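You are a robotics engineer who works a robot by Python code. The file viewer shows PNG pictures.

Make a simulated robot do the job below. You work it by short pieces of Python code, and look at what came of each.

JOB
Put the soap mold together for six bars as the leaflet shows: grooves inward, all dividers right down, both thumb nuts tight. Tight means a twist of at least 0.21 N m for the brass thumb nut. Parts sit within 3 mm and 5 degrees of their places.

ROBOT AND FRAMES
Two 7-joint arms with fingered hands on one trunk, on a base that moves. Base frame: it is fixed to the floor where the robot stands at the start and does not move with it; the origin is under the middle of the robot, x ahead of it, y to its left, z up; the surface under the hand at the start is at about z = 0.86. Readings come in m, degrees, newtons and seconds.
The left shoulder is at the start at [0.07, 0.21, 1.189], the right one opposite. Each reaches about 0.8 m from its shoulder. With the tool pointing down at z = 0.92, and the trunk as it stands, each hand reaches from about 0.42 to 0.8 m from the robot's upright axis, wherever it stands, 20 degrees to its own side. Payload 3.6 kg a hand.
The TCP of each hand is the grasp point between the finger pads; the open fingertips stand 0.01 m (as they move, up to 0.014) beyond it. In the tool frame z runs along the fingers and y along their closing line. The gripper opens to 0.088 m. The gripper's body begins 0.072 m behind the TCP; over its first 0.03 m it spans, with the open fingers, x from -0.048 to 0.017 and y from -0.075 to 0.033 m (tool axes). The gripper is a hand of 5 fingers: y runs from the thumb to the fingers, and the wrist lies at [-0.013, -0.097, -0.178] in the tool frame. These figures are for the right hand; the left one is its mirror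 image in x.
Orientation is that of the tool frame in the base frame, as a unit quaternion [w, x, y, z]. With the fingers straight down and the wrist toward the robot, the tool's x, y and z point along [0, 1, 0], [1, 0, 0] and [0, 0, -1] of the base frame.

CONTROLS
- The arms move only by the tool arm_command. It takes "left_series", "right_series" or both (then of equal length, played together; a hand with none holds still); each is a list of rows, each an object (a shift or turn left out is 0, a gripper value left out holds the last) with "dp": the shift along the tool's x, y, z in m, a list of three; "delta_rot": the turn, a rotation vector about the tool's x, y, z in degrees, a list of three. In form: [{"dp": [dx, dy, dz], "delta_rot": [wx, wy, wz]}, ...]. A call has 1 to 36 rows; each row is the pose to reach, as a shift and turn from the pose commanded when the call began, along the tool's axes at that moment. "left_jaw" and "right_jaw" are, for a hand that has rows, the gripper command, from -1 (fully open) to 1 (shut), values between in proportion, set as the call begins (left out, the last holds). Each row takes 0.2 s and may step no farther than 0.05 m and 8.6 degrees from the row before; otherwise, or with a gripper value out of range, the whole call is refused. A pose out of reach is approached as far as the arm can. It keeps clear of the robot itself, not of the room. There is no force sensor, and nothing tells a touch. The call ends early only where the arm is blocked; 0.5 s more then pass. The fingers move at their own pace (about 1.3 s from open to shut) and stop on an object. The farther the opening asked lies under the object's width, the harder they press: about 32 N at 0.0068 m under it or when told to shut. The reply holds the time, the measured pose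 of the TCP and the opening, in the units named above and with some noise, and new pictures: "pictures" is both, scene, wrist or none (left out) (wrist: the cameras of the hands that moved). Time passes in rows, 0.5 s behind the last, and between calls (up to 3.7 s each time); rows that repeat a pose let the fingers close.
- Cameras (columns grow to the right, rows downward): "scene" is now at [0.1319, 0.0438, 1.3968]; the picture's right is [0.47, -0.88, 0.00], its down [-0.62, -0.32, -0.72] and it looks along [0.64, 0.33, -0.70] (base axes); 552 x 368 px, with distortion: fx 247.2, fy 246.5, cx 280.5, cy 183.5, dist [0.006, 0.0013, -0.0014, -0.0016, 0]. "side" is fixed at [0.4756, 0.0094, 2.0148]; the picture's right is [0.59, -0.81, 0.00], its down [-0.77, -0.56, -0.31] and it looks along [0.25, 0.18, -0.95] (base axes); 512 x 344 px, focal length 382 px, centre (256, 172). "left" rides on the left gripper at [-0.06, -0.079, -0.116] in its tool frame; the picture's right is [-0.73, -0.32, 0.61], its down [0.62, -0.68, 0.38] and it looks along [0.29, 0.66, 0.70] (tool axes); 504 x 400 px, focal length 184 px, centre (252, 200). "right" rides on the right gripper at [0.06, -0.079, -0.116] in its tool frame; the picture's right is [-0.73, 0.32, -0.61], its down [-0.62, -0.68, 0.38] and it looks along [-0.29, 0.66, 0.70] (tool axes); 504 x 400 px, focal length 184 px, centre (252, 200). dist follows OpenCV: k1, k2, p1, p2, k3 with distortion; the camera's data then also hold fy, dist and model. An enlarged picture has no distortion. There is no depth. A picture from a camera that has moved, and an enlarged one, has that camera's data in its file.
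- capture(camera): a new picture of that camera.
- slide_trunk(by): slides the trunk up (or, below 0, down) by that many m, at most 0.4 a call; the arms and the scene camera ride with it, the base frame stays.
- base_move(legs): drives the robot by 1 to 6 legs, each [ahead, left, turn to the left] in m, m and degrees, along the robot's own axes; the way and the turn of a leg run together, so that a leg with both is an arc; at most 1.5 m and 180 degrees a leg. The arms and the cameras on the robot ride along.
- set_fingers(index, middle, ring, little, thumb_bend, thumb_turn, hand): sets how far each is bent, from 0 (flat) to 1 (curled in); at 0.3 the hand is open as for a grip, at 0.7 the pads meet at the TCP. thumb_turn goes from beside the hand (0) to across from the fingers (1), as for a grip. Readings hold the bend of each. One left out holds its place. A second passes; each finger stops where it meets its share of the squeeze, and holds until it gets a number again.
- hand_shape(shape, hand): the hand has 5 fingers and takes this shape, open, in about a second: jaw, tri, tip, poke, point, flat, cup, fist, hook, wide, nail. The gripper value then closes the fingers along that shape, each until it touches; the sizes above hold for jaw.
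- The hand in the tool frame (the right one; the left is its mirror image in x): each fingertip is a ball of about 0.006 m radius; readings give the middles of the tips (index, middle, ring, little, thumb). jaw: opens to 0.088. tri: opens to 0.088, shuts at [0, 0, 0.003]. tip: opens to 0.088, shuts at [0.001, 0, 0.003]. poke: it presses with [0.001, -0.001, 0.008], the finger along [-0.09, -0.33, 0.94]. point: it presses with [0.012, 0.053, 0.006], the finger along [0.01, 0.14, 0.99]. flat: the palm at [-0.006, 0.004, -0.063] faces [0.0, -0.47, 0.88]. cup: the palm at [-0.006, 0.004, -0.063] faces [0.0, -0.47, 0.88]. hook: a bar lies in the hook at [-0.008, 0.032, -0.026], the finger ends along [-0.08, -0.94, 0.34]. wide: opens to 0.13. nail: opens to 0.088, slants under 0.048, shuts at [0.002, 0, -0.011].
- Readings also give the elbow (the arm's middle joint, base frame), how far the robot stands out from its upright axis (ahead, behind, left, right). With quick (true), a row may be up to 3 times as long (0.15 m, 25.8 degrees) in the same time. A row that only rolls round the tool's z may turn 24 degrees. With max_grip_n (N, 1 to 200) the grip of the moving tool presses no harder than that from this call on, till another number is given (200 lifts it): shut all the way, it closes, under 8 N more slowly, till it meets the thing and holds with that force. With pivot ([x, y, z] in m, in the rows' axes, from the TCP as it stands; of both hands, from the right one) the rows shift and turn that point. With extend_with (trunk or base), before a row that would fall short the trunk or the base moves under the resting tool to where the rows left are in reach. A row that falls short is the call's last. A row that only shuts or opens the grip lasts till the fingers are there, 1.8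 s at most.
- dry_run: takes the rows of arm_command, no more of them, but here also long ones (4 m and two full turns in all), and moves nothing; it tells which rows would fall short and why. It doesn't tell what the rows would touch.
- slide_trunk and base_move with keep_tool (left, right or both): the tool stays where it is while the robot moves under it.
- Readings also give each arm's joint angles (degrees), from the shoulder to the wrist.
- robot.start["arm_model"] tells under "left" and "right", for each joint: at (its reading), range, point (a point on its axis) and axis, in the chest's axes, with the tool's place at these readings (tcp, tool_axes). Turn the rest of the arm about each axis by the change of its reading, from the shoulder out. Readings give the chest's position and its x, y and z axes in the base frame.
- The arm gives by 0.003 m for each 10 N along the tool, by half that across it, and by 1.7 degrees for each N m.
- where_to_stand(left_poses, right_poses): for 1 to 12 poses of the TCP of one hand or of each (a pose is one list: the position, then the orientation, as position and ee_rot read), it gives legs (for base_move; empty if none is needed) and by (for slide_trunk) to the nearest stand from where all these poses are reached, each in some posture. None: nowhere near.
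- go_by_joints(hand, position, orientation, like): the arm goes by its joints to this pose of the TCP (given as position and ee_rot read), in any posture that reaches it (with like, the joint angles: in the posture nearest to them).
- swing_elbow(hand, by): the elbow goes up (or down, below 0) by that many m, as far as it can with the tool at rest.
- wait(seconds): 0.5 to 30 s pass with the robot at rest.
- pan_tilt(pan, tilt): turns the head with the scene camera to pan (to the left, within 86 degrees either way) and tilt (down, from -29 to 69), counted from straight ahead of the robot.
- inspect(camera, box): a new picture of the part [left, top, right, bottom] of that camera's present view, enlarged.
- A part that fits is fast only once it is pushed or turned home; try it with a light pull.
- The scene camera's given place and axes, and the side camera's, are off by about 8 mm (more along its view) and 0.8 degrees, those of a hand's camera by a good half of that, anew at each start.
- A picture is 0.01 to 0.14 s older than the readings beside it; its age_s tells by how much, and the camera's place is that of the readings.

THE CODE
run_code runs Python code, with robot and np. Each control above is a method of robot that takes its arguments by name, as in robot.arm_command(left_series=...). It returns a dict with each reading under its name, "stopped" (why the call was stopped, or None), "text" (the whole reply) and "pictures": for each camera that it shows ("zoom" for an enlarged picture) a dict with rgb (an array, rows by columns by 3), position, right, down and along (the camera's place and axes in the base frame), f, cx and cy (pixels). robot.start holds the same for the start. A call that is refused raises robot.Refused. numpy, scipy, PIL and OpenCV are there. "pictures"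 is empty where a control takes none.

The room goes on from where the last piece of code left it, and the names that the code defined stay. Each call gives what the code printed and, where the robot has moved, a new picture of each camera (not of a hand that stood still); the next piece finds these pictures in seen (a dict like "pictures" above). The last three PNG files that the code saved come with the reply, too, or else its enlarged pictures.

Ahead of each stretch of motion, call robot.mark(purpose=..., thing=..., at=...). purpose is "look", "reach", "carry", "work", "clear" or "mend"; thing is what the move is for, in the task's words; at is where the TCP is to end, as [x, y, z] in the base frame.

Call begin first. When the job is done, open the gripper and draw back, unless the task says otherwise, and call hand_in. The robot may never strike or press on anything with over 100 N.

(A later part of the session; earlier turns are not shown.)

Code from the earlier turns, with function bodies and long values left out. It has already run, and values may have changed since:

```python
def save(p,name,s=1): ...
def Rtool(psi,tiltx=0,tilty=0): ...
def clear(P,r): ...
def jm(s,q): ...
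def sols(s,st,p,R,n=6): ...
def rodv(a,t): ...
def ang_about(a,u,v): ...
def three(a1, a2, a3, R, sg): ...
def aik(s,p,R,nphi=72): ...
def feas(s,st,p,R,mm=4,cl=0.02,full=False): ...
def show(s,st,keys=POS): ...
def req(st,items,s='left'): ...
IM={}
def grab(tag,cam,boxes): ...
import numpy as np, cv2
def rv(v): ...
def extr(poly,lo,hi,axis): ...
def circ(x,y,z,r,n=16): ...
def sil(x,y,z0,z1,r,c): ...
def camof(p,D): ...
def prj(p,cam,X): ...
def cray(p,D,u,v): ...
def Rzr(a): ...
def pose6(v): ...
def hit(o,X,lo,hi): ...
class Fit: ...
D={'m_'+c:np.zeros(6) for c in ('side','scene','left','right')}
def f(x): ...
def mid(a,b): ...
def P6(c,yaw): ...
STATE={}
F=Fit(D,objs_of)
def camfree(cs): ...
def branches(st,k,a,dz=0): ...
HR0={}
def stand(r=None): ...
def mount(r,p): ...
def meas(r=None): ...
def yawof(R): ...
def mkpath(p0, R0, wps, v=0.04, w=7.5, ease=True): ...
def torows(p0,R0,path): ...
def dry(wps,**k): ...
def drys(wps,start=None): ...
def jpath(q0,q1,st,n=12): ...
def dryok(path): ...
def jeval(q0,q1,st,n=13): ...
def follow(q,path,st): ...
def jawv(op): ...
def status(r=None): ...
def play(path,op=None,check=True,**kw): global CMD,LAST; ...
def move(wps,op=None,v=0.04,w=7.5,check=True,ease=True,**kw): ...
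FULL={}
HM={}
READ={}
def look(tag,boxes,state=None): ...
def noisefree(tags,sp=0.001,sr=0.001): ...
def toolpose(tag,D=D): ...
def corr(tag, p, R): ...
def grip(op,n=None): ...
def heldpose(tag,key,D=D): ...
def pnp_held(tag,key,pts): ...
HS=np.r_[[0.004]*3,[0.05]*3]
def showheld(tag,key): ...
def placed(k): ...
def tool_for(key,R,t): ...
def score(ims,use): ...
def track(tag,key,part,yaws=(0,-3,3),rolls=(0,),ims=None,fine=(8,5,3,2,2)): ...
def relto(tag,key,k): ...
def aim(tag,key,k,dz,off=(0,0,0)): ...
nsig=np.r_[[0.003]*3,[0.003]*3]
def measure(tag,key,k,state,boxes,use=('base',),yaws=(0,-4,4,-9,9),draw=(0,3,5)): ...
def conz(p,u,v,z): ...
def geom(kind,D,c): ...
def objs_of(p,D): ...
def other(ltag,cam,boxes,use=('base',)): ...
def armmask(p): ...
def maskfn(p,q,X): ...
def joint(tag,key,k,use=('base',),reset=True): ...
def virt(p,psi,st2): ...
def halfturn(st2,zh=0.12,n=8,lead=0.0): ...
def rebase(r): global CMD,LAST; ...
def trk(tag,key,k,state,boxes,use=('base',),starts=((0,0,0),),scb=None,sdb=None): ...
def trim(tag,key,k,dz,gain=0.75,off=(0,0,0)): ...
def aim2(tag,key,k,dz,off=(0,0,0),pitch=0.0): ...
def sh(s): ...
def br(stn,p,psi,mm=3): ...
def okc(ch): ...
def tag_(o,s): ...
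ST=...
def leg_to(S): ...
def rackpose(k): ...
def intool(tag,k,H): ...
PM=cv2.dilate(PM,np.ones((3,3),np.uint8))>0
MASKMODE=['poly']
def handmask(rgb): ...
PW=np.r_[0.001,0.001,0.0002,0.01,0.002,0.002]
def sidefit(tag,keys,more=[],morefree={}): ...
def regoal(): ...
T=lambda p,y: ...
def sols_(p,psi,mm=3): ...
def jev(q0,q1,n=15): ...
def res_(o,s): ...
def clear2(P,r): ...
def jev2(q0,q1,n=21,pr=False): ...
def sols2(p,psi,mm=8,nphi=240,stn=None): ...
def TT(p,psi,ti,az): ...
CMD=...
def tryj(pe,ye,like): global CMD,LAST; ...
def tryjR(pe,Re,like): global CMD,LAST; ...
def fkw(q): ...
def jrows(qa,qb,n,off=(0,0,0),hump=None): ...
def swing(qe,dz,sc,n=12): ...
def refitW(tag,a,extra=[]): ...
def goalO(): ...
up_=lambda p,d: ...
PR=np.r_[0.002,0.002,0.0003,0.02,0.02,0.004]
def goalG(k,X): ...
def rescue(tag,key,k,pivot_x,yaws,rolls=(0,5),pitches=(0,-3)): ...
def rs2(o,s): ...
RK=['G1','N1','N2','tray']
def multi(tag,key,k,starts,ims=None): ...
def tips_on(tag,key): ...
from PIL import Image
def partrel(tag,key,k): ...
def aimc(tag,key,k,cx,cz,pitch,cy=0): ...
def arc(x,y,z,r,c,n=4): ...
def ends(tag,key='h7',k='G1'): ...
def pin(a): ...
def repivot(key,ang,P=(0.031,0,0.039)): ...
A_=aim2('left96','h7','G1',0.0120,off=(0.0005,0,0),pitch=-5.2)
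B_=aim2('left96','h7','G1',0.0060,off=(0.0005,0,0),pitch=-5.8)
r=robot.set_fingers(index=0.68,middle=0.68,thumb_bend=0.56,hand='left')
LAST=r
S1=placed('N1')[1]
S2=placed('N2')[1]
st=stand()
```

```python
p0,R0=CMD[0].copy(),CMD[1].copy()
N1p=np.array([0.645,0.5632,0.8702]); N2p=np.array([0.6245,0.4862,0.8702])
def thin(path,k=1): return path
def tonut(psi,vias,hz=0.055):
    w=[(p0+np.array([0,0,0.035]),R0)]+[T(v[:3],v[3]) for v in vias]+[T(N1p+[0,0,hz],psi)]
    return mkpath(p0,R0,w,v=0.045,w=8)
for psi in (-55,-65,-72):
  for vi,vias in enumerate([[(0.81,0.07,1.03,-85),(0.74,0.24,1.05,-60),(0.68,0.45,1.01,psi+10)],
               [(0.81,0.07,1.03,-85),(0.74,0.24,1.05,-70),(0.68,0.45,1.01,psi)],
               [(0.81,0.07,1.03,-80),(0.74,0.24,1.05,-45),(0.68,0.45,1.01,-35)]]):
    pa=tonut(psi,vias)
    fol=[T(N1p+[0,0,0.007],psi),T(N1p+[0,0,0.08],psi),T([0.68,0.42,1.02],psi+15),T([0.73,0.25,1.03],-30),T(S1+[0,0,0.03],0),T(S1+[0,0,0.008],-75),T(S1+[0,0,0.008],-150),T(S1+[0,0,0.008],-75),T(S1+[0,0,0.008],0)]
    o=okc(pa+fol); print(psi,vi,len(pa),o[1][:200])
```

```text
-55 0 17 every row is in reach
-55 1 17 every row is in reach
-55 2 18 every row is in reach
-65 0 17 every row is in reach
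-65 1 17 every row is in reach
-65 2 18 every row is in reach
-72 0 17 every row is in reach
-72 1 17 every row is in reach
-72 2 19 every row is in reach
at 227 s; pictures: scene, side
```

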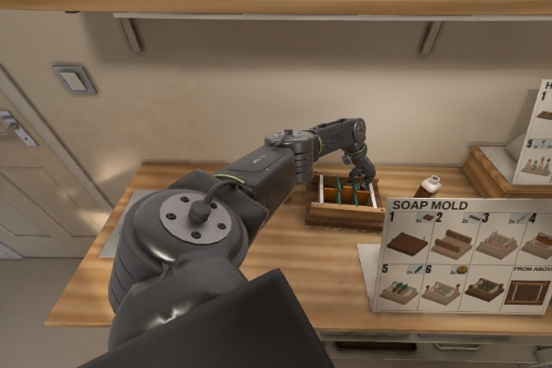

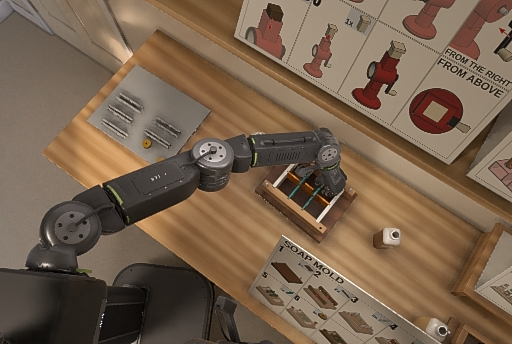

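```python
PSN=-68
robot.mark(purpose='clear',thing='second green cross divider',at=[float(x) for x in p0+[0,0,0.04]])
r=play([(p0+np.array([0,0,0.015]),R0),(p0+np.array([0,0,0.04]),R0)])
pa=mkpath(CMD[0],CMD[1],[T((0.81,0.07,1.03),-85),T((0.74,0.24,1.05),-62),T((0.68,0.45,1.01),PSN+8),T(N1p+[0,0,0.045],PSN)],v=0.045,w=8)
fol=[T(N1p+[0,0,0.007],PSN),T(N1p+[0,0,0.08],PSN),T([0.68,0.42,1.02],PSN+15),T([0.73,0.25,1.03],-30),T(S1+[0,0,0.03],0),T(S1+[0,0,0.008],-75),T(S1+[0,0,0.008],-150)]
o=okc(pa+fol); print(o)
if o[0]:
    robot.mark(purpose='reach',thing='first brass thumb nut',at=[float(x) for x in N1p+[0,0,0.007]])
    r=play(pa+[pa[-1]],op=0.040)
    print(r['left_shape'],r['left_fingertips'],r['left_bend'])
```

```text
t 228.6 stopped: None | tcp [0.8328 0.0243 0.9764] yaw -97.85 | err mm [ 0.2 -0.2 -2.1] deg [-0.39  0.36  0.27] | open 0.0163 | q [62.6, 49.2, -65.1, 40.8, 98.5, -65.4, -54.4] chest [0.1539, 0.301, 1.3238]
(True, 'every row is in reach')
t 233.0 stopped: None | tcp [0.6448 0.5623 0.913 ] yaw -67.74 | err mm [-0.2 -0.9 -2.2] deg [-0.09  0.45  0.26] | open 0.0382 | q [93.2, 146.8, -134.9, 90.5, 139.7, -41.0, -101.3] chest [0.1508, 0.3037, 1.3255]
Traceback (most recent call last):
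  File "code206", line 11, in <module>
    print(r['left_shape'],r['left_fingertips'],r['left_bend'])
          ~^^^^^^^^^^^^^^
TypeError: 'bool' object is not subscriptable
at 233 s; pictures: scene, left, side
```

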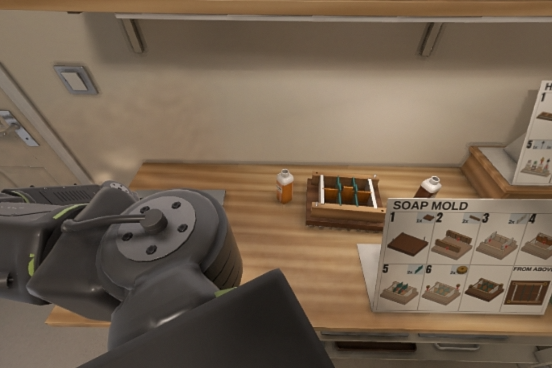

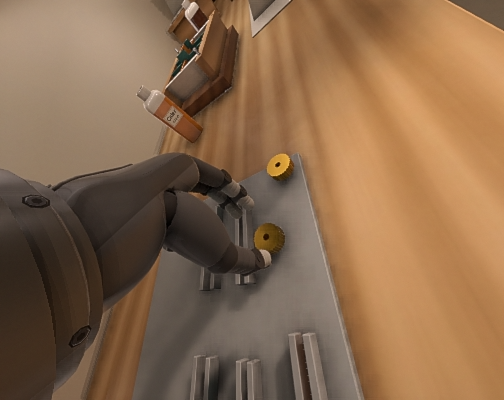

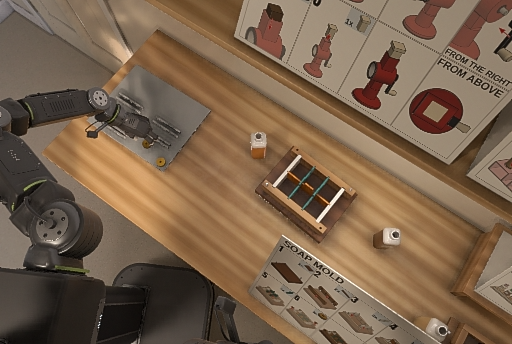

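```python
print(LAST['left_shape'],LAST['left_fingertips'],LAST['left_bend'])
ST['G1']='mold'
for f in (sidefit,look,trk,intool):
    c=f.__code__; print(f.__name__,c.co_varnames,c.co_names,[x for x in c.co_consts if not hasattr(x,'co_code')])
c=F.run.__code__; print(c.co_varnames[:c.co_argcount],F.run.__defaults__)
c=F.draw.__code__; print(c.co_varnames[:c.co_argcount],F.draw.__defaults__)
sidefit('side97',['R1','R2','W1','W2','O','G1','G2'])
```

```text
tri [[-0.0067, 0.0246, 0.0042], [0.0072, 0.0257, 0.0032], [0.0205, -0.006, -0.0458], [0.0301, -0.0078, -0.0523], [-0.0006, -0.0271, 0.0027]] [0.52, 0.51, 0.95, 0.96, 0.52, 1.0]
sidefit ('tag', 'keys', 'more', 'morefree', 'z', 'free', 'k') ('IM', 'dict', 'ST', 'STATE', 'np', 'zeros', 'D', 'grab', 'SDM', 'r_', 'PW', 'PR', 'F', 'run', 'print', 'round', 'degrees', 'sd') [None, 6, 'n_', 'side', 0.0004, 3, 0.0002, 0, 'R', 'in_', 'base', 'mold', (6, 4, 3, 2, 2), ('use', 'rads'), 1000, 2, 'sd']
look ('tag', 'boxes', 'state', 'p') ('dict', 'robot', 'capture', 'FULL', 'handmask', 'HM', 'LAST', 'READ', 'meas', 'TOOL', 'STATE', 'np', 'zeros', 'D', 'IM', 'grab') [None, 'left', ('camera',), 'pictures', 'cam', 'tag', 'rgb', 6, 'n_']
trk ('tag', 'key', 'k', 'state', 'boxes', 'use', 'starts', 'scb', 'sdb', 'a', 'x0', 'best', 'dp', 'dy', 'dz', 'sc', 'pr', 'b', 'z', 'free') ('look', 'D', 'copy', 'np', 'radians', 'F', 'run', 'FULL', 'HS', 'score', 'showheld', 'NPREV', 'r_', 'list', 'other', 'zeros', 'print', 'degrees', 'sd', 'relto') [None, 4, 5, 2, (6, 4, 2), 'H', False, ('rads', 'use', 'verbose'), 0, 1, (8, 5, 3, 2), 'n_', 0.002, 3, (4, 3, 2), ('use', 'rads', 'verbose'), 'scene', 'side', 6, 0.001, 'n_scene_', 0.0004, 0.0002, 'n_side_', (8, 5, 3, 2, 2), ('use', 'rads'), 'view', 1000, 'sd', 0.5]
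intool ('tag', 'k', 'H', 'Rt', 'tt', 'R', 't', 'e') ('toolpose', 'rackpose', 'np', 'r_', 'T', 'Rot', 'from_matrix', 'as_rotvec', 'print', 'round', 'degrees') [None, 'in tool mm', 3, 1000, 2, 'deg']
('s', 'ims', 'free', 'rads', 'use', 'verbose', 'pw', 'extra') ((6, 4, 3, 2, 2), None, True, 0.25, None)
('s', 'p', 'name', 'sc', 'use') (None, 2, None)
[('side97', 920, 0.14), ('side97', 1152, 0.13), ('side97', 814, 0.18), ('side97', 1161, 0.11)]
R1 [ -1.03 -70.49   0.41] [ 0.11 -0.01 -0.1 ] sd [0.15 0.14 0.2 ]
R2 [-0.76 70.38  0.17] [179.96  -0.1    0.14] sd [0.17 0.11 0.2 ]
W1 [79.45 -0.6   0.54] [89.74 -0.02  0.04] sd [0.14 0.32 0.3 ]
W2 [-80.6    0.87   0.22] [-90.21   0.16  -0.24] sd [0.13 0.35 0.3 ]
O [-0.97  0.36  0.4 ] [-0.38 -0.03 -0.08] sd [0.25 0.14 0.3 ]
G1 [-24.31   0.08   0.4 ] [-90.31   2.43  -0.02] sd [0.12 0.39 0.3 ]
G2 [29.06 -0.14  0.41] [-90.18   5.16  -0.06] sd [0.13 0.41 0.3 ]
at 233 s; pictures: 1988_zoom.png, 1989_zoom.png, 1990_zoom.png
```

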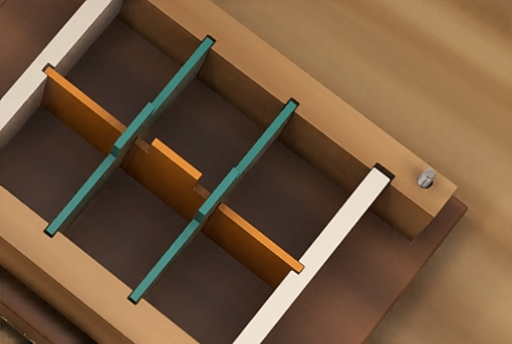

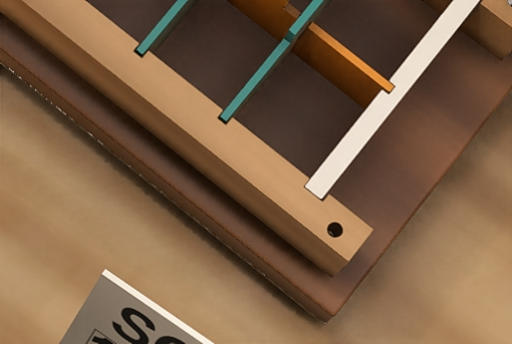

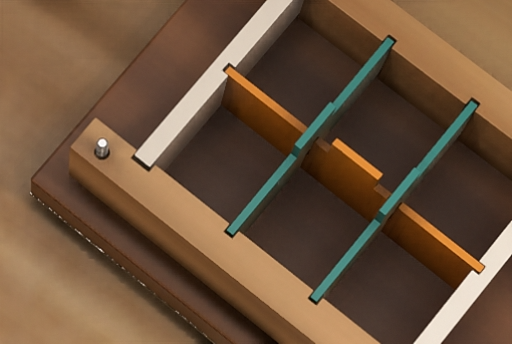

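```python
D['in_G1'][:]=[-0.0264,0.0,0.0004,np.radians(-90.3),0,0]; D['in_G2'][:]=[0.0246,-0.0001,0.0004,np.radians(-90.2),0,0]
zs=robot.inspect(camera='scene',box=[300,165,392,226])['pictures']['zoom']; save(zs,'sc97.png',2)
MASKMODE[0]='auto'
look('left97',[[225,195,309,262],[240,135,324,202],[190,170,330,300]],ST)
ims=IM['left97']
print(len(ims),[i['rgb'].shape for i in ims])
PN=np.array([0.003,0.003,0.0003,1e-5,1e-5,1e-5])
print(PW if 'PW' in globals() else '',PR,RK,nsig,HS)
```

```text
3 [(400, 504, 3), (400, 504, 3), (400, 504, 3)]
[0.001  0.001  0.0002 0.01   0.002  0.002 ] [0.002  0.002  0.0003 0.02   0.02   0.004 ] ['G1', 'N1', 'N2', 'tray'] [0.003 0.003 0.003 0.003 0.003 0.003] [0.004 0.004 0.004 0.05  0.05  0.05 ]
at 233 s; pictures: sc97.png
```

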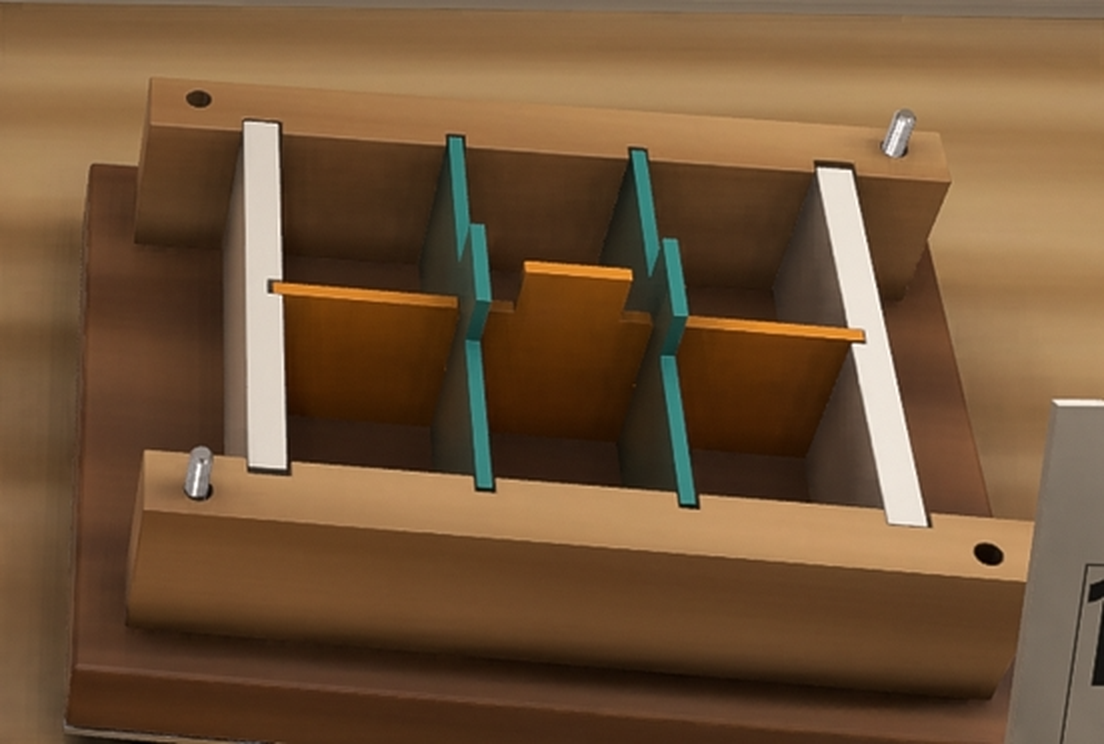

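```python
F.run([FULL['left97']]+ims,{'n_left97':(None,nsig),'N1':(None,np.array([0.001,0.001,0.0002,1e-4,1e-4,1e-4])),'N2':(None,np.array([0.001,0.001,0.0002,1e-4,1e-4,1e-4]))},rads=(10,6,4,3,2),use=['N1','N2','tray'])
print(np.round(D['n_left97']*1000,2),np.round(D['N1'],4),np.round(D['N2'],4))
Rt,tt=toolpose('left97'); Rn,tn=rackpose('N1'); print(tn,np.round(Rt.T@(tn-tt)*1000,2), np.round(tt-meas()[0],4))
F.draw(ims[0],'d1.png',2,['N1','N2','tray']); save(ims[2],'d2.png',2)
```

```text
[('left97', 182, 0.16), ('left97', 65, 0.68), ('left97', 162, 0.43), ('left97', 115, 0.15)]
[-0.16 -0.3   0.92  1.07 -1.01  0.07] [ 0.6463  0.562   0.     -0.      0.      0.    ] [0.626  0.4853 0.0001 0.     0.     0.    ]
[0.6463 0.562  0.8702] [ 1.34  0.37 42.27] [ 0.0004 -0.0003 -0.0005]
at 233 s; pictures: d1.png, d2.png
```

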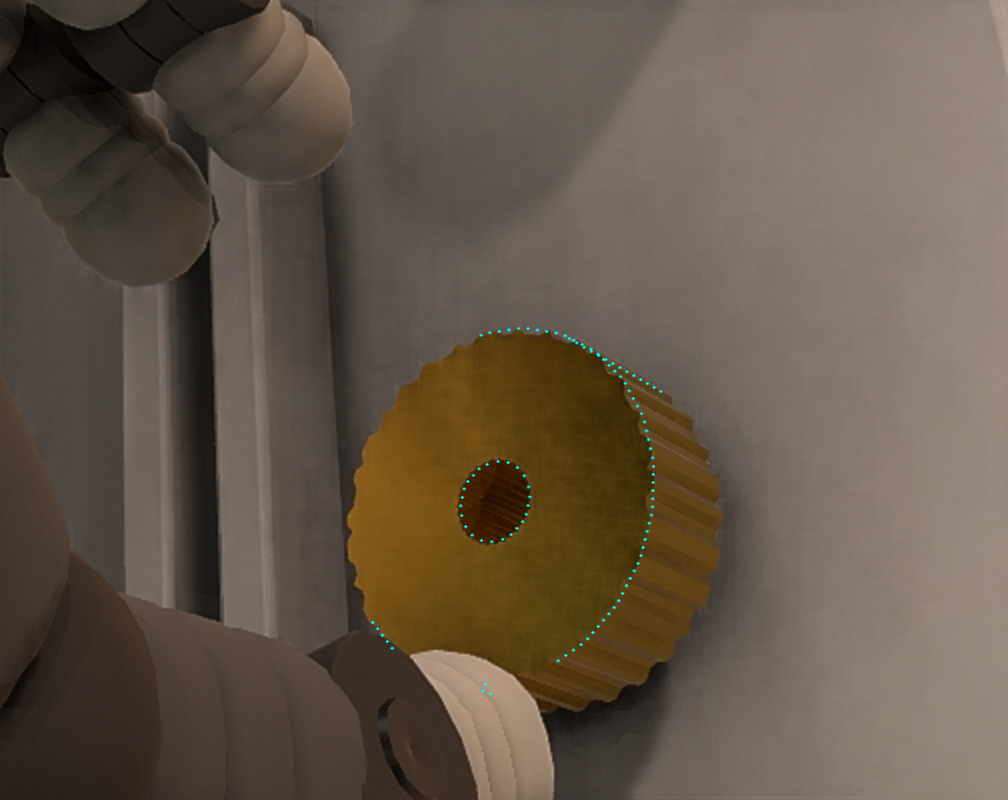

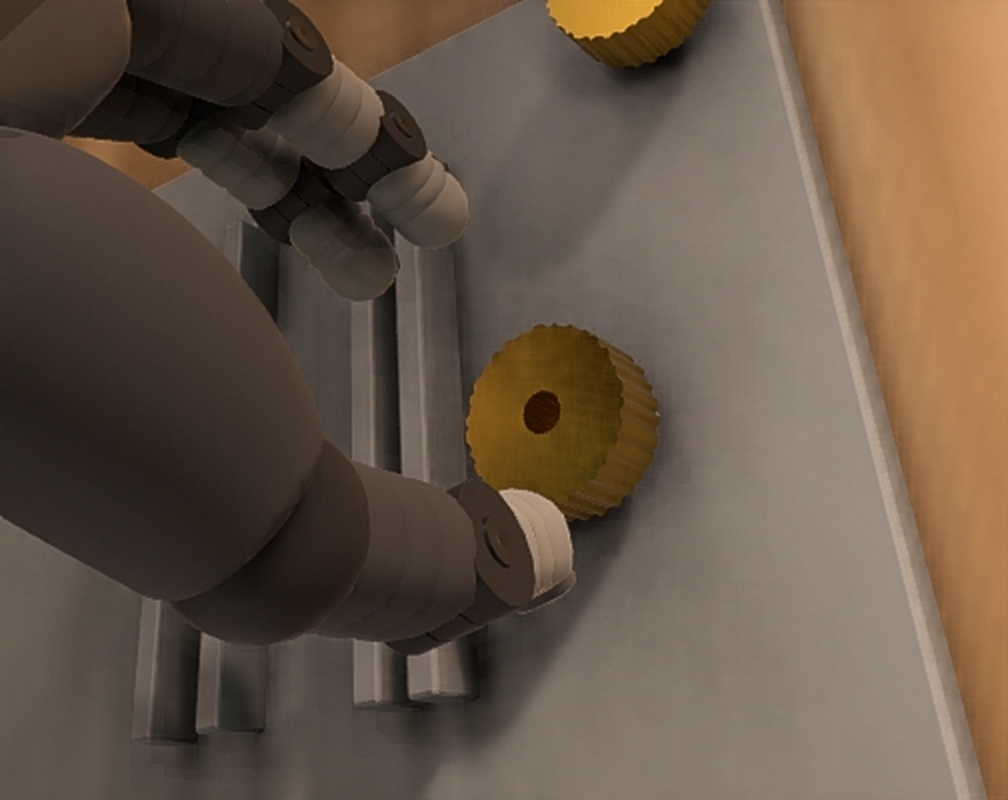

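```python
Rw=Rtool(PSN)
pg,Rgp=corr('left97',tn+np.array([0,0,0.0125])+Rw@np.array([0,0.0003,0]),Rw)
print(np.round(pg,4),np.round(CMD[0],4))
robot.mark(purpose='reach',thing='first brass thumb nut',at=[float(x) for x in pg])
play([(pg+[0,0,0.012],Rgp),(pg+[0,0,0.002],Rgp),(pg,Rgp)])
grip(0.019)
print(LAST['left_fingertips'],LAST['left_bend'])
MASKMODE[0]='poly'
look('left98',[[215,185,299,252],[190,170,330,300]],ST)
save(IM['left98'][0],'d1.png',2); save(IM['left98'][1],'d2.png',2)
```

```text
[0.6462 0.5629 0.8854] [0.645  0.5632 0.9152]
t 234.1 stopped: None | tcp [0.6436 0.5614 0.8845] yaw -68.10 | err mm [-2.6 -1.5 -0.9] deg [-0.21  0.28  0.3 ] | open 0.0382 | q [97.4, 145.9, -138.7, 86.7, 140.0, -40.5, -104.4] chest [0.1512, 0.3035, 1.3221]
t 235.6 stopped: None | tcp [0.644  0.5614 0.8841] yaw -68.21 | err mm [-2.2 -1.5 -1.3] deg [-0.34  0.37  0.18] | open 0.0189 | q [97.5, 145.8, -138.8, 86.6, 140.0, -40.5, -104.4] chest [0.1513, 0.3035, 1.3221]
[[-0.0079, 0.0139, 0.0026], [0.0068, 0.0154, 0.0029], [0.0204, -0.0057, -0.0498], [0.0291, -0.0061, -0.0559], [-0.0004, -0.0178, 0.0019]] [0.62, 0.62, 0.98, 0.99, 0.59, 1.0]
at 236 s; pictures: scene, left, side, d1.png, d2.png
```

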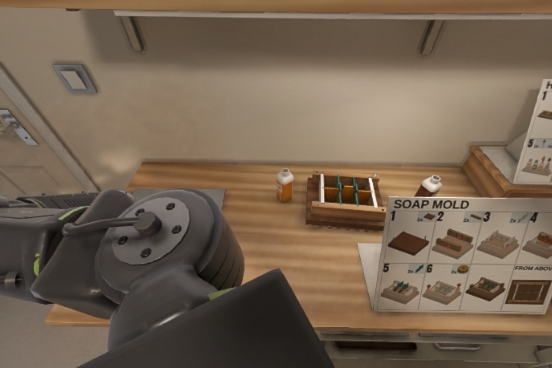

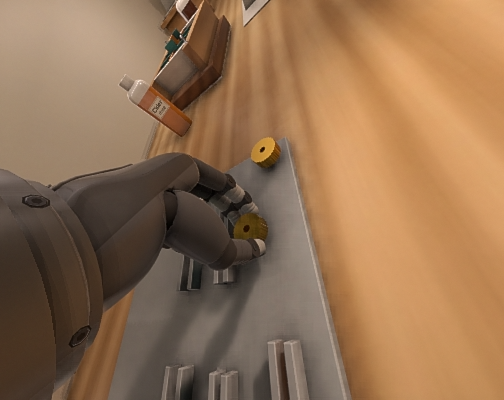

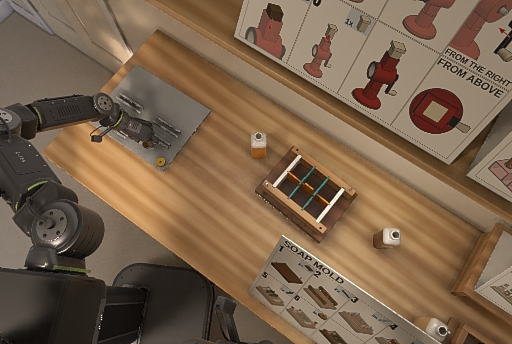

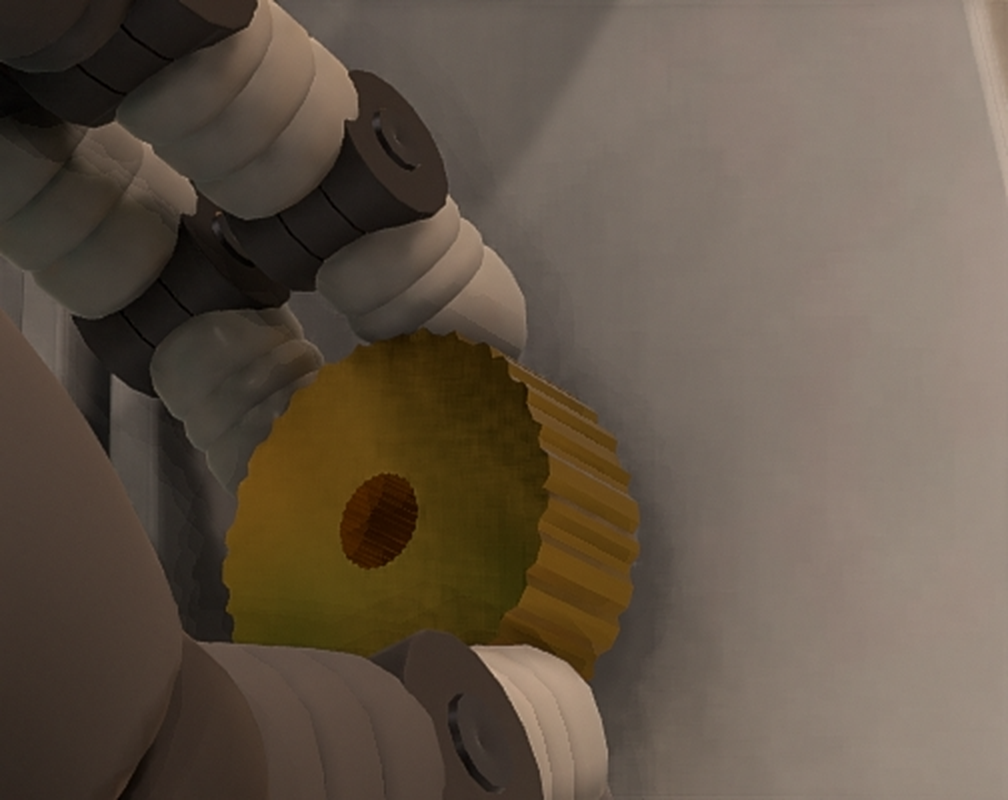

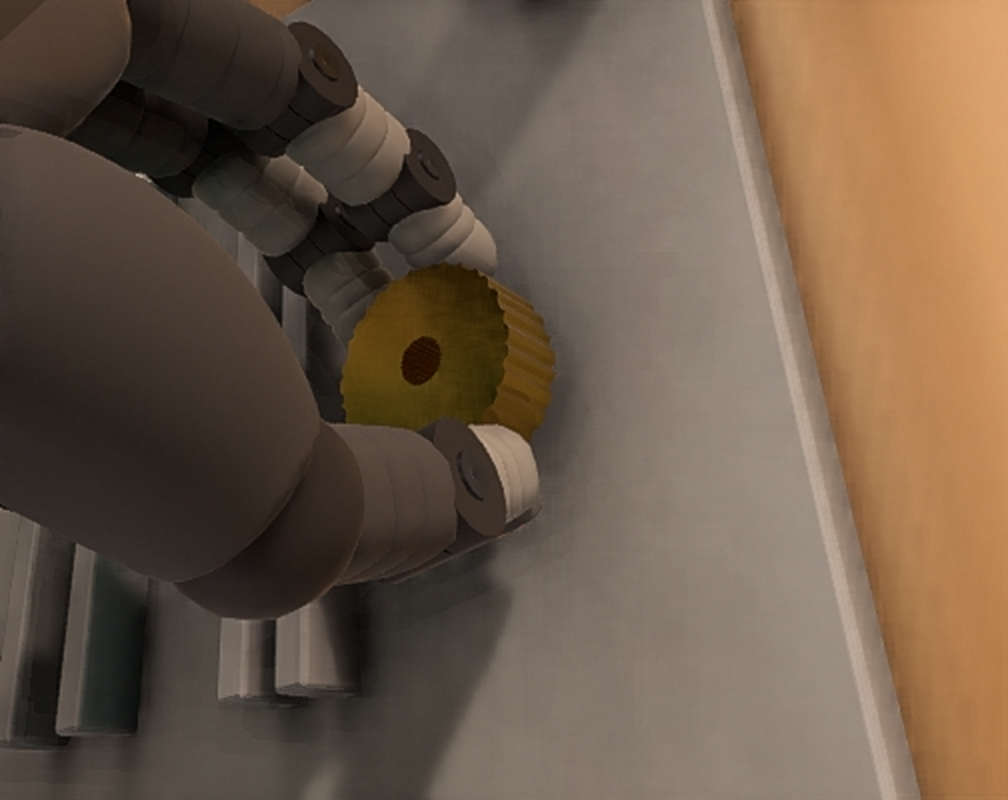

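```python
ims=IM['left98']
D['n_left98'][:]=D['n_left97']
F.run([FULL['left98']]+ims,{'n_left98':(D['n_left97'].copy(),np.array([0.0007]*3+[0.002]*3)),'N1':(None,np.array([0.003,0.003,0.0002,1e-4,1e-4,1e-4]))},rads=(14,10,6,4,3,2),use=['N1','N2','tray'])
print(np.round(D['n_left98']*1000,2),np.round(D['N1'],4))
Rt,tt=toolpose('left98'); Rn,tn=rackpose('N1'); nt=Rt.T@(tn-tt); print(tn,np.round(nt*1000,2))
tp=np.array(LAST['left_fingertips'])[[0,1,4]]
print('tip radial',np.round(np.hypot(tp[:,0]-nt[0],tp[:,1]-nt[1])*1000,1),'height over bottom',np.round((nt[2]-tp[:,2])*1000,1))
F.draw(ims[0],'d1.png',2,['N1','N2','tray'])
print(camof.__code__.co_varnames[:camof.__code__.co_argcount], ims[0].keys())
```

```text
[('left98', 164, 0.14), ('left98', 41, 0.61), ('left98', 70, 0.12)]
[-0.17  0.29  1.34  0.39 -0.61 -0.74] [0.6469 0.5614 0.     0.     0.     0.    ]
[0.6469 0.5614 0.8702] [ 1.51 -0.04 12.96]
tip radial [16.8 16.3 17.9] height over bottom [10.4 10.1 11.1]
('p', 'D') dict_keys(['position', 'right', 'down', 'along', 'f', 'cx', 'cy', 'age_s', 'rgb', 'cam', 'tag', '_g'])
at 236 s; pictures: d1.png
```

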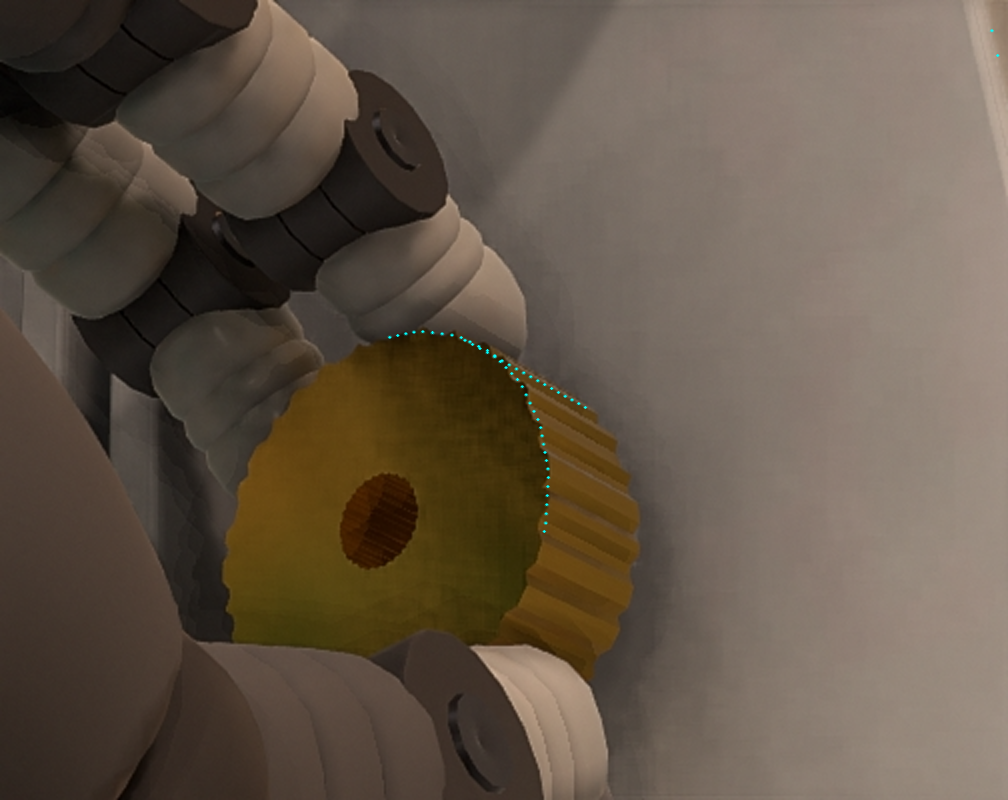

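```python
import cv2
def projw(p,P):
    Rc,tc=camof(p,D)
    X=(np.atleast_2d(P)-tc)@Rc
    return np.c_[p['cx']+p['f']*X[:,0]/X[:,2],p['cy']+p['f']*X[:,1]/X[:,2]],X[:,2]
def drawtips(p,tag,name,extra=None,s=2):
    Rt,tt=toolpose(tag); tp=np.array(READ[tag]['left_fingertips'])
    uv,dz=projw(p,tp@Rt.T+tt)
    im=cv2.resize(np.ascontiguousarray(p['rgb']),None,fx=s,fy=s,interpolation=cv2.INTER_CUBIC)
    im=np.clip(im.astype(float)*1.5,0,255).astype(np.uint8)
    for (u,v),d in zip(uv,dz):
        cv2.circle(im,(int(u*s),int(v*s)),int(p['f']*0.006/d*s),(0,255,255),1); cv2.circle(im,(int(u*s),int(v*s)),2,(0,255,255),-1)
    if extra is not None:
        uv,_=projw(p,extra)
        for u,v in uv: cv2.circle(im,(int(u*s),int(v*s)),1,(255,0,0),-1)
    Image.fromarray(im).save(name)
th=np.linspace(0,2*np.pi,90)
ring=lambda c,r,z: np.c_[c[0]+r*np.cos(th),c[1]+r*np.sin(th),np.full(len(th),c[2]+z)]
drawtips(ims[0],'left98','d1.png',np.r_[ring(tn,0.0141,0.016),ring(tn,0.0141,0.0),ring(tn,0.0032,0.016)])
z=robot.inspect(camera='side',box=[122,118,182,158])
```

```text
at 236 s; pictures: d1.png
```

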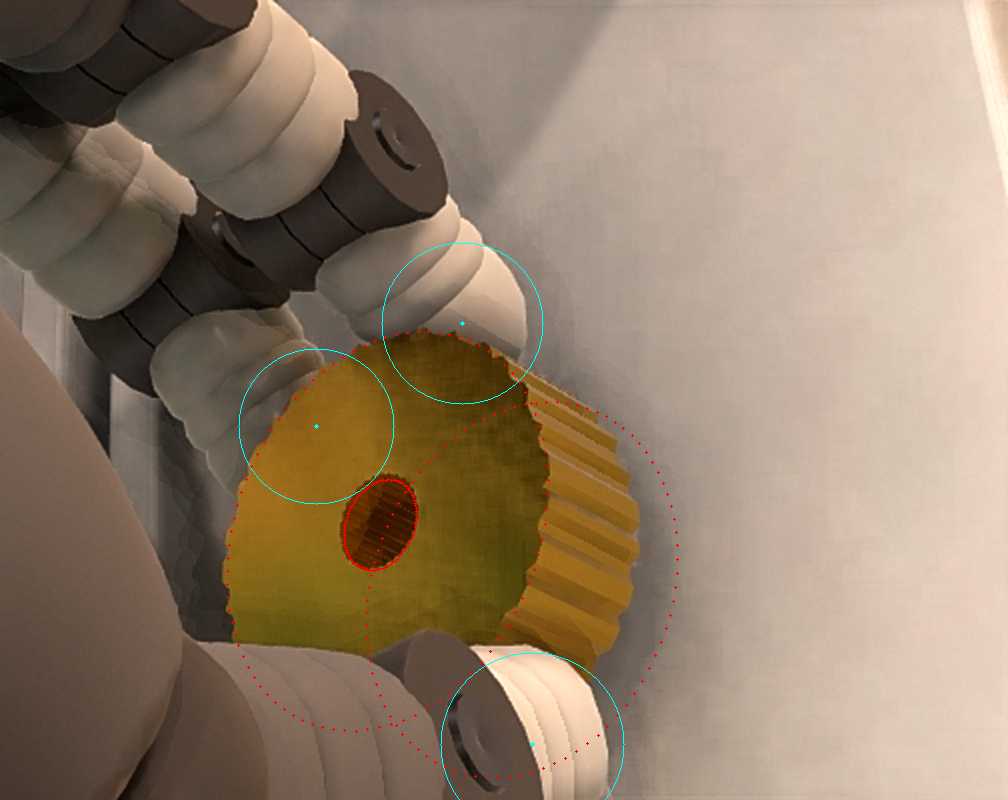

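```python
grip(0.014)
print(LAST['left_fingertips'],LAST['left_bend'])
look('left99',[[215,185,299,252],[190,170,330,300]],ST)
D['n_left99'][:]=D['n_left98']
drawtips(IM['left99'][0],'left99','d1.png',np.r_[ring(tn,0.0141,0.016),ring(tn,0.0141,0.005),ring(tn,0.0032,0.016)])
```

```text
t 236.3 stopped: None | tcp [0.644  0.5614 0.8841] yaw -68.21 | err mm [-2.2 -1.5 -1.3] deg [-0.34  0.37  0.18] | open 0.0178 | q [97.5, 145.8, -138.8, 86.5, 140.0, -40.5, -104.4] chest [0.1513, 0.3035, 1.3221]
[[-0.0087, 0.0138, 0.0028], [0.007, 0.0145, 0.003], [0.021, -0.005, -0.0544], [0.0297, -0.0047, -0.0581], [0.0002, -0.0167, 0.0025]] [0.62, 0.62, 1.0, 1.0, 0.6, 1.0]
at 236 s; pictures: scene, side, d1.png
```

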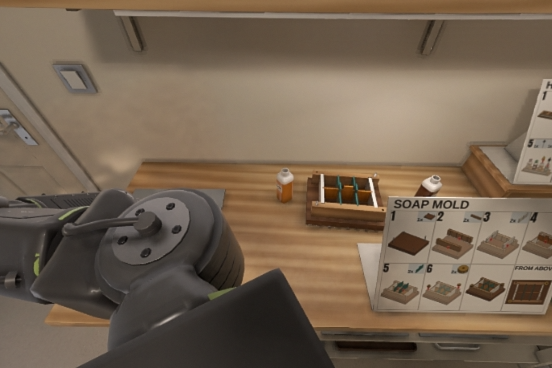

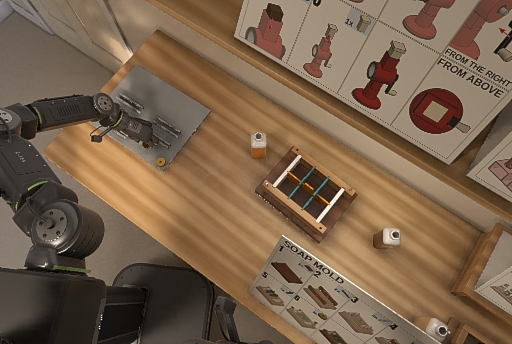

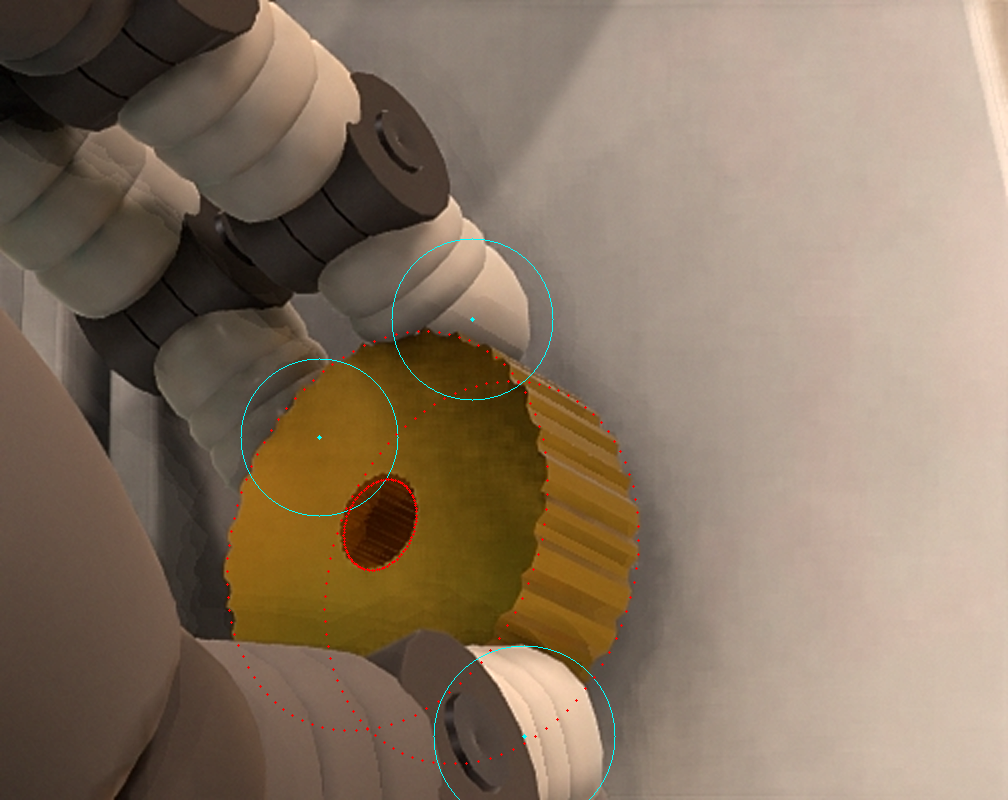

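```python
E_,B_=geom('nut',D,np.array([0.1,0,0.15])); print(E_.shape,np.round(np.array(B_)*1000,1) if len(B_) else B_); print(np.round(E_[::6]*1000,1).tolist())
c=F.objs_of.__code__; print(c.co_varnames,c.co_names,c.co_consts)
print(STATE['left96'],STATE['left99'])
c=showheld.__code__; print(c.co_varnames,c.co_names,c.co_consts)
c=handmask.__code__; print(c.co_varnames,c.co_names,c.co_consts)
c=F.maskfn.__code__; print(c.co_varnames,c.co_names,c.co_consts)
```

```text
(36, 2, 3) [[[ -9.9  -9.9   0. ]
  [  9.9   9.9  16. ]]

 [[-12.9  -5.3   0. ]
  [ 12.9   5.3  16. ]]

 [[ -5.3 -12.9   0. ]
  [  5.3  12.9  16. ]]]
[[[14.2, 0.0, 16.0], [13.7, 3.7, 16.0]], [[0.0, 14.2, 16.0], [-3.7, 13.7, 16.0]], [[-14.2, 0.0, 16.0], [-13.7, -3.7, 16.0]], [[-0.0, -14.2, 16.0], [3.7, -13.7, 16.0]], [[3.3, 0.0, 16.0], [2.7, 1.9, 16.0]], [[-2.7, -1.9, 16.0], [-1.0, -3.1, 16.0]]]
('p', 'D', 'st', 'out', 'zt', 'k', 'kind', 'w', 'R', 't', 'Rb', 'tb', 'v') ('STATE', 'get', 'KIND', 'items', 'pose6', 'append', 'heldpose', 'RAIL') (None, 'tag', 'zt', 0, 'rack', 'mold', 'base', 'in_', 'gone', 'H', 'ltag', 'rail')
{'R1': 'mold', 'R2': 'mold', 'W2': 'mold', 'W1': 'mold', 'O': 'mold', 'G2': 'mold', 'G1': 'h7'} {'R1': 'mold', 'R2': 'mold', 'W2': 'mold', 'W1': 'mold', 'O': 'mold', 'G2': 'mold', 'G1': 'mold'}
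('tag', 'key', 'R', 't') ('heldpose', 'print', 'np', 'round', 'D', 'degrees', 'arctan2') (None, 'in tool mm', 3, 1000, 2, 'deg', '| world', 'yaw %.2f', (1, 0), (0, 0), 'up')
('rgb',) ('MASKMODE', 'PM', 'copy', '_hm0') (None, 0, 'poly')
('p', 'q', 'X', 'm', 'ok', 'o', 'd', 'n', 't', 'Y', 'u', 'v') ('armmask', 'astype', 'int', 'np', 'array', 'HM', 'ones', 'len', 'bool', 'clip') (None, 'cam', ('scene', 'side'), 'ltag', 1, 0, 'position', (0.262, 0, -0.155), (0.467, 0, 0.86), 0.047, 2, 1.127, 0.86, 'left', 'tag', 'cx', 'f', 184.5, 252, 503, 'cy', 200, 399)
at 236 s; pictures: none, as the robot has not moved
```

```python
print(PM.shape,PM.dtype,PM[300,50],PM[50,450])
_geom1=geom
def geom(kind,D,c):
    if kind!='nut': return _geom1(kind,D,c)
    r=float(D['nr'][0]); H=float(D['nH'][0]); z0=float(D['nz0'][0])
    E=[circ(0,0,H,r,48),circ(0,0,H,float(D['nhr'][0]),20)]
    d=np.hypot(c[0],c[1]); a0=np.arctan2(c[1],c[0]); w=np.arccos(min(0.999,r/d)) if d>r else 0
    t=a0+np.linspace(-w,w,21); P=np.c_[r*np.cos(t),r*np.sin(t),np.full(21,z0)]
    E.append(np.stack([P[:-1],P[1:]],1))
    E.append(np.array([[P[0],P[0]+[0,0,H-z0]],[P[-1],P[-1]+[0,0,H-z0]]]))
    _,B=_geom1(kind,D,c); B=np.array(B,float).copy(); B[:,:,:2]*=0.96; B[:,0,2]=z0
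    return np.concatenate(E),B
D['nz0']=np.array([0.005])
_hm1=handmask
def handmask(rgb):
    if MASKMODE[0]!='nut': return _hm1(rgb)
    h=cv2.cvtColor(np.ascontiguousarray(rgb),cv2.COLOR_RGB2HSV)
    m=np.zeros(PM.shape,np.uint8); m[205:245,225:275]=1
    brass=((h[...,1]>190)&(h[...,0]>8)&(h[...,0]<32)&(m>0)).astype(np.uint8)
    brass=cv2.dilate(cv2.morphologyEx(brass,cv2.MORPH_CLOSE,np.ones((3,3),np.uint8)),np.ones((5,5),np.uint8))
    out=PM.copy(); out[brass>0]=0; out[238:,:262]=PM[238:,:262]
    return out
MASKMODE[0]='nut'
for t_ in ('left98','left99'): HM[t_]=handmask(FULL[t_]['rgb'])
F.run([FULL['left99']]+IM['left99']+IM['left97']+[FULL['left97']],{'n_left99':(D['n_left98'].copy(),np.array([0.0007]*3+[0.002]*3)),'N1':(None,np.array([0.003,0.003,0.0002,1e-4,1e-4,1e-4])),'nz0':(None,np.array([0.002])),'nr':(None,np.array([0.0003])),'nhr':(None,np.array([0.0003]))},rads=(6,4,3,2),use=['N1','N2','tray']) if False else None
F.run([FULL['left99']]+IM['left99'],{'n_left99':(D['n_left98'].copy(),np.array([0.0007]*3+[0.002]*3)),'N1':(None,np.array([0.003,0.003,0.0002,1e-4,1e-4,1e-4])),'nz0':(None,np.array([0.002])),'nr':(None,np.array([0.0003])),'nhr':(None,np.array([0.0003]))},rads=(6,4,3,2),use=['N1','N2','tray'])
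print(D['nz0'],D['nr'],D['nhr'],D['N1'])
Rt,tt=toolpose('left99'); Rn,tn=rackpose('N1')
HR0['h8']=np.diag([1.,-1,-1]); up=HR0['h8'].T@Rt.T@np.array([0,0,1.]); w=np.cross([0,0,1.],up)
D['h8']=np.r_[Rt.T@(tn-tt),w]; print(np.round(D['h8']*1000,2))
F.draw(IM['left99'][0],'d1.png',2,['N1','N2','tray'])
p0,R0=CMD[0].copy(),CMD[1].copy()
for ps0 in (-10,0,10,20):
  for vi,vias in enumerate([[(0.665,0.47,0.99,-55),(0.715,0.28,1.03,-25)],[(0.665,0.47,0.99,-60),(0.715,0.28,1.03,-40)]]):
    pa=mkpath(p0,R0,[(p0+[0,0,0.035],R0)]+[T(v[:3],v[3]) for v in vias]+[T(S1+[0,0,0.048],ps0)],v=0.045,w=8)
    fol=[T(S1+[0,0,0.02],ps0)]+[T(S1+[0,0,0.015],x) for x in (-30,-60,-90,-120,-140,-150,-160,-170)]
    o=okc(pa+fol); print(ps0,vi,len(pa),o[1][:160])
```

```text
(400, 504) bool True False
[('left99', 209, 0.11), ('left99', 112, 0.74), ('left99', 120, 0.18)]
[0.0049] [0.0139] [0.0033] [ 0.647   0.5614  0.     -0.      0.      0.    ]
[ 1.51  0.18 12.82  3.32  0.44 -0.  ]
-10 0 12 row 10, 11, 12, 13, 14, 18, 19, 20, 21 (row 10: joint 2, 5 at its end (1 is at the shoulder); short by 0.035 m and 4.0 degrees; another posture of the arm reach
-10 1 13 row 11, 12, 13, 14, 15, 19, 20, 21, 22 (row 11: joint 2, 5 at its end (1 is at the shoulder); short by 0.022 m and 5.0 degrees; another posture of the arm reach
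0 0 13 row 10, 11, 12, 13, 14, 15, 19, 20, 21, 22 (row 10: joint 2, 5 at its end (1 is at the shoulder); short by 0.012 m and 2.0 degrees; another posture of the arm r
0 1 14 row 11, 12, 13, 14, 15, 16, 20, 21, 22, 23 (row 11: joint 2, 5 at its end (1 is at the shoulder); short by 0.02 m and 6.0 degrees; another posture of the arm re
10 0 14 row 10, 11, 12, 13, 14, 15, 16, 20, 21, 22, 23 (row 10: joint 2, 5 at its end (1 is at the shoulder); short by 0.017 m and 4.0 degrees; another posture of the a
10 1 16 row 11, 12, 13, 14, 15, 16, 17, 18, 22, 23, 24, 25 (row 11: joint 2, 5 at its end (1 is at the shoulder); short by 0.005 m and 2.0 degrees; another posture of t
20 0 15 row 10, 11, 12, 13, 14, 15, 16, 17, 21, 22, 23, 24 (row 10: joint 2, 5 at its end (1 is at the shoulder); short by 0.019 m and 5.0 degrees; another posture of t
20 1 17 row 11, 12, 13, 14, 15, 16, 17, 18, 19, 23, 24, 25, 26 (row 11: joint 2, 5 at its end (1 is at the shoulder); short by 0.008 m and 3.0 degrees; another posture
at 236 s; pictures: scene, side, d1.png
```

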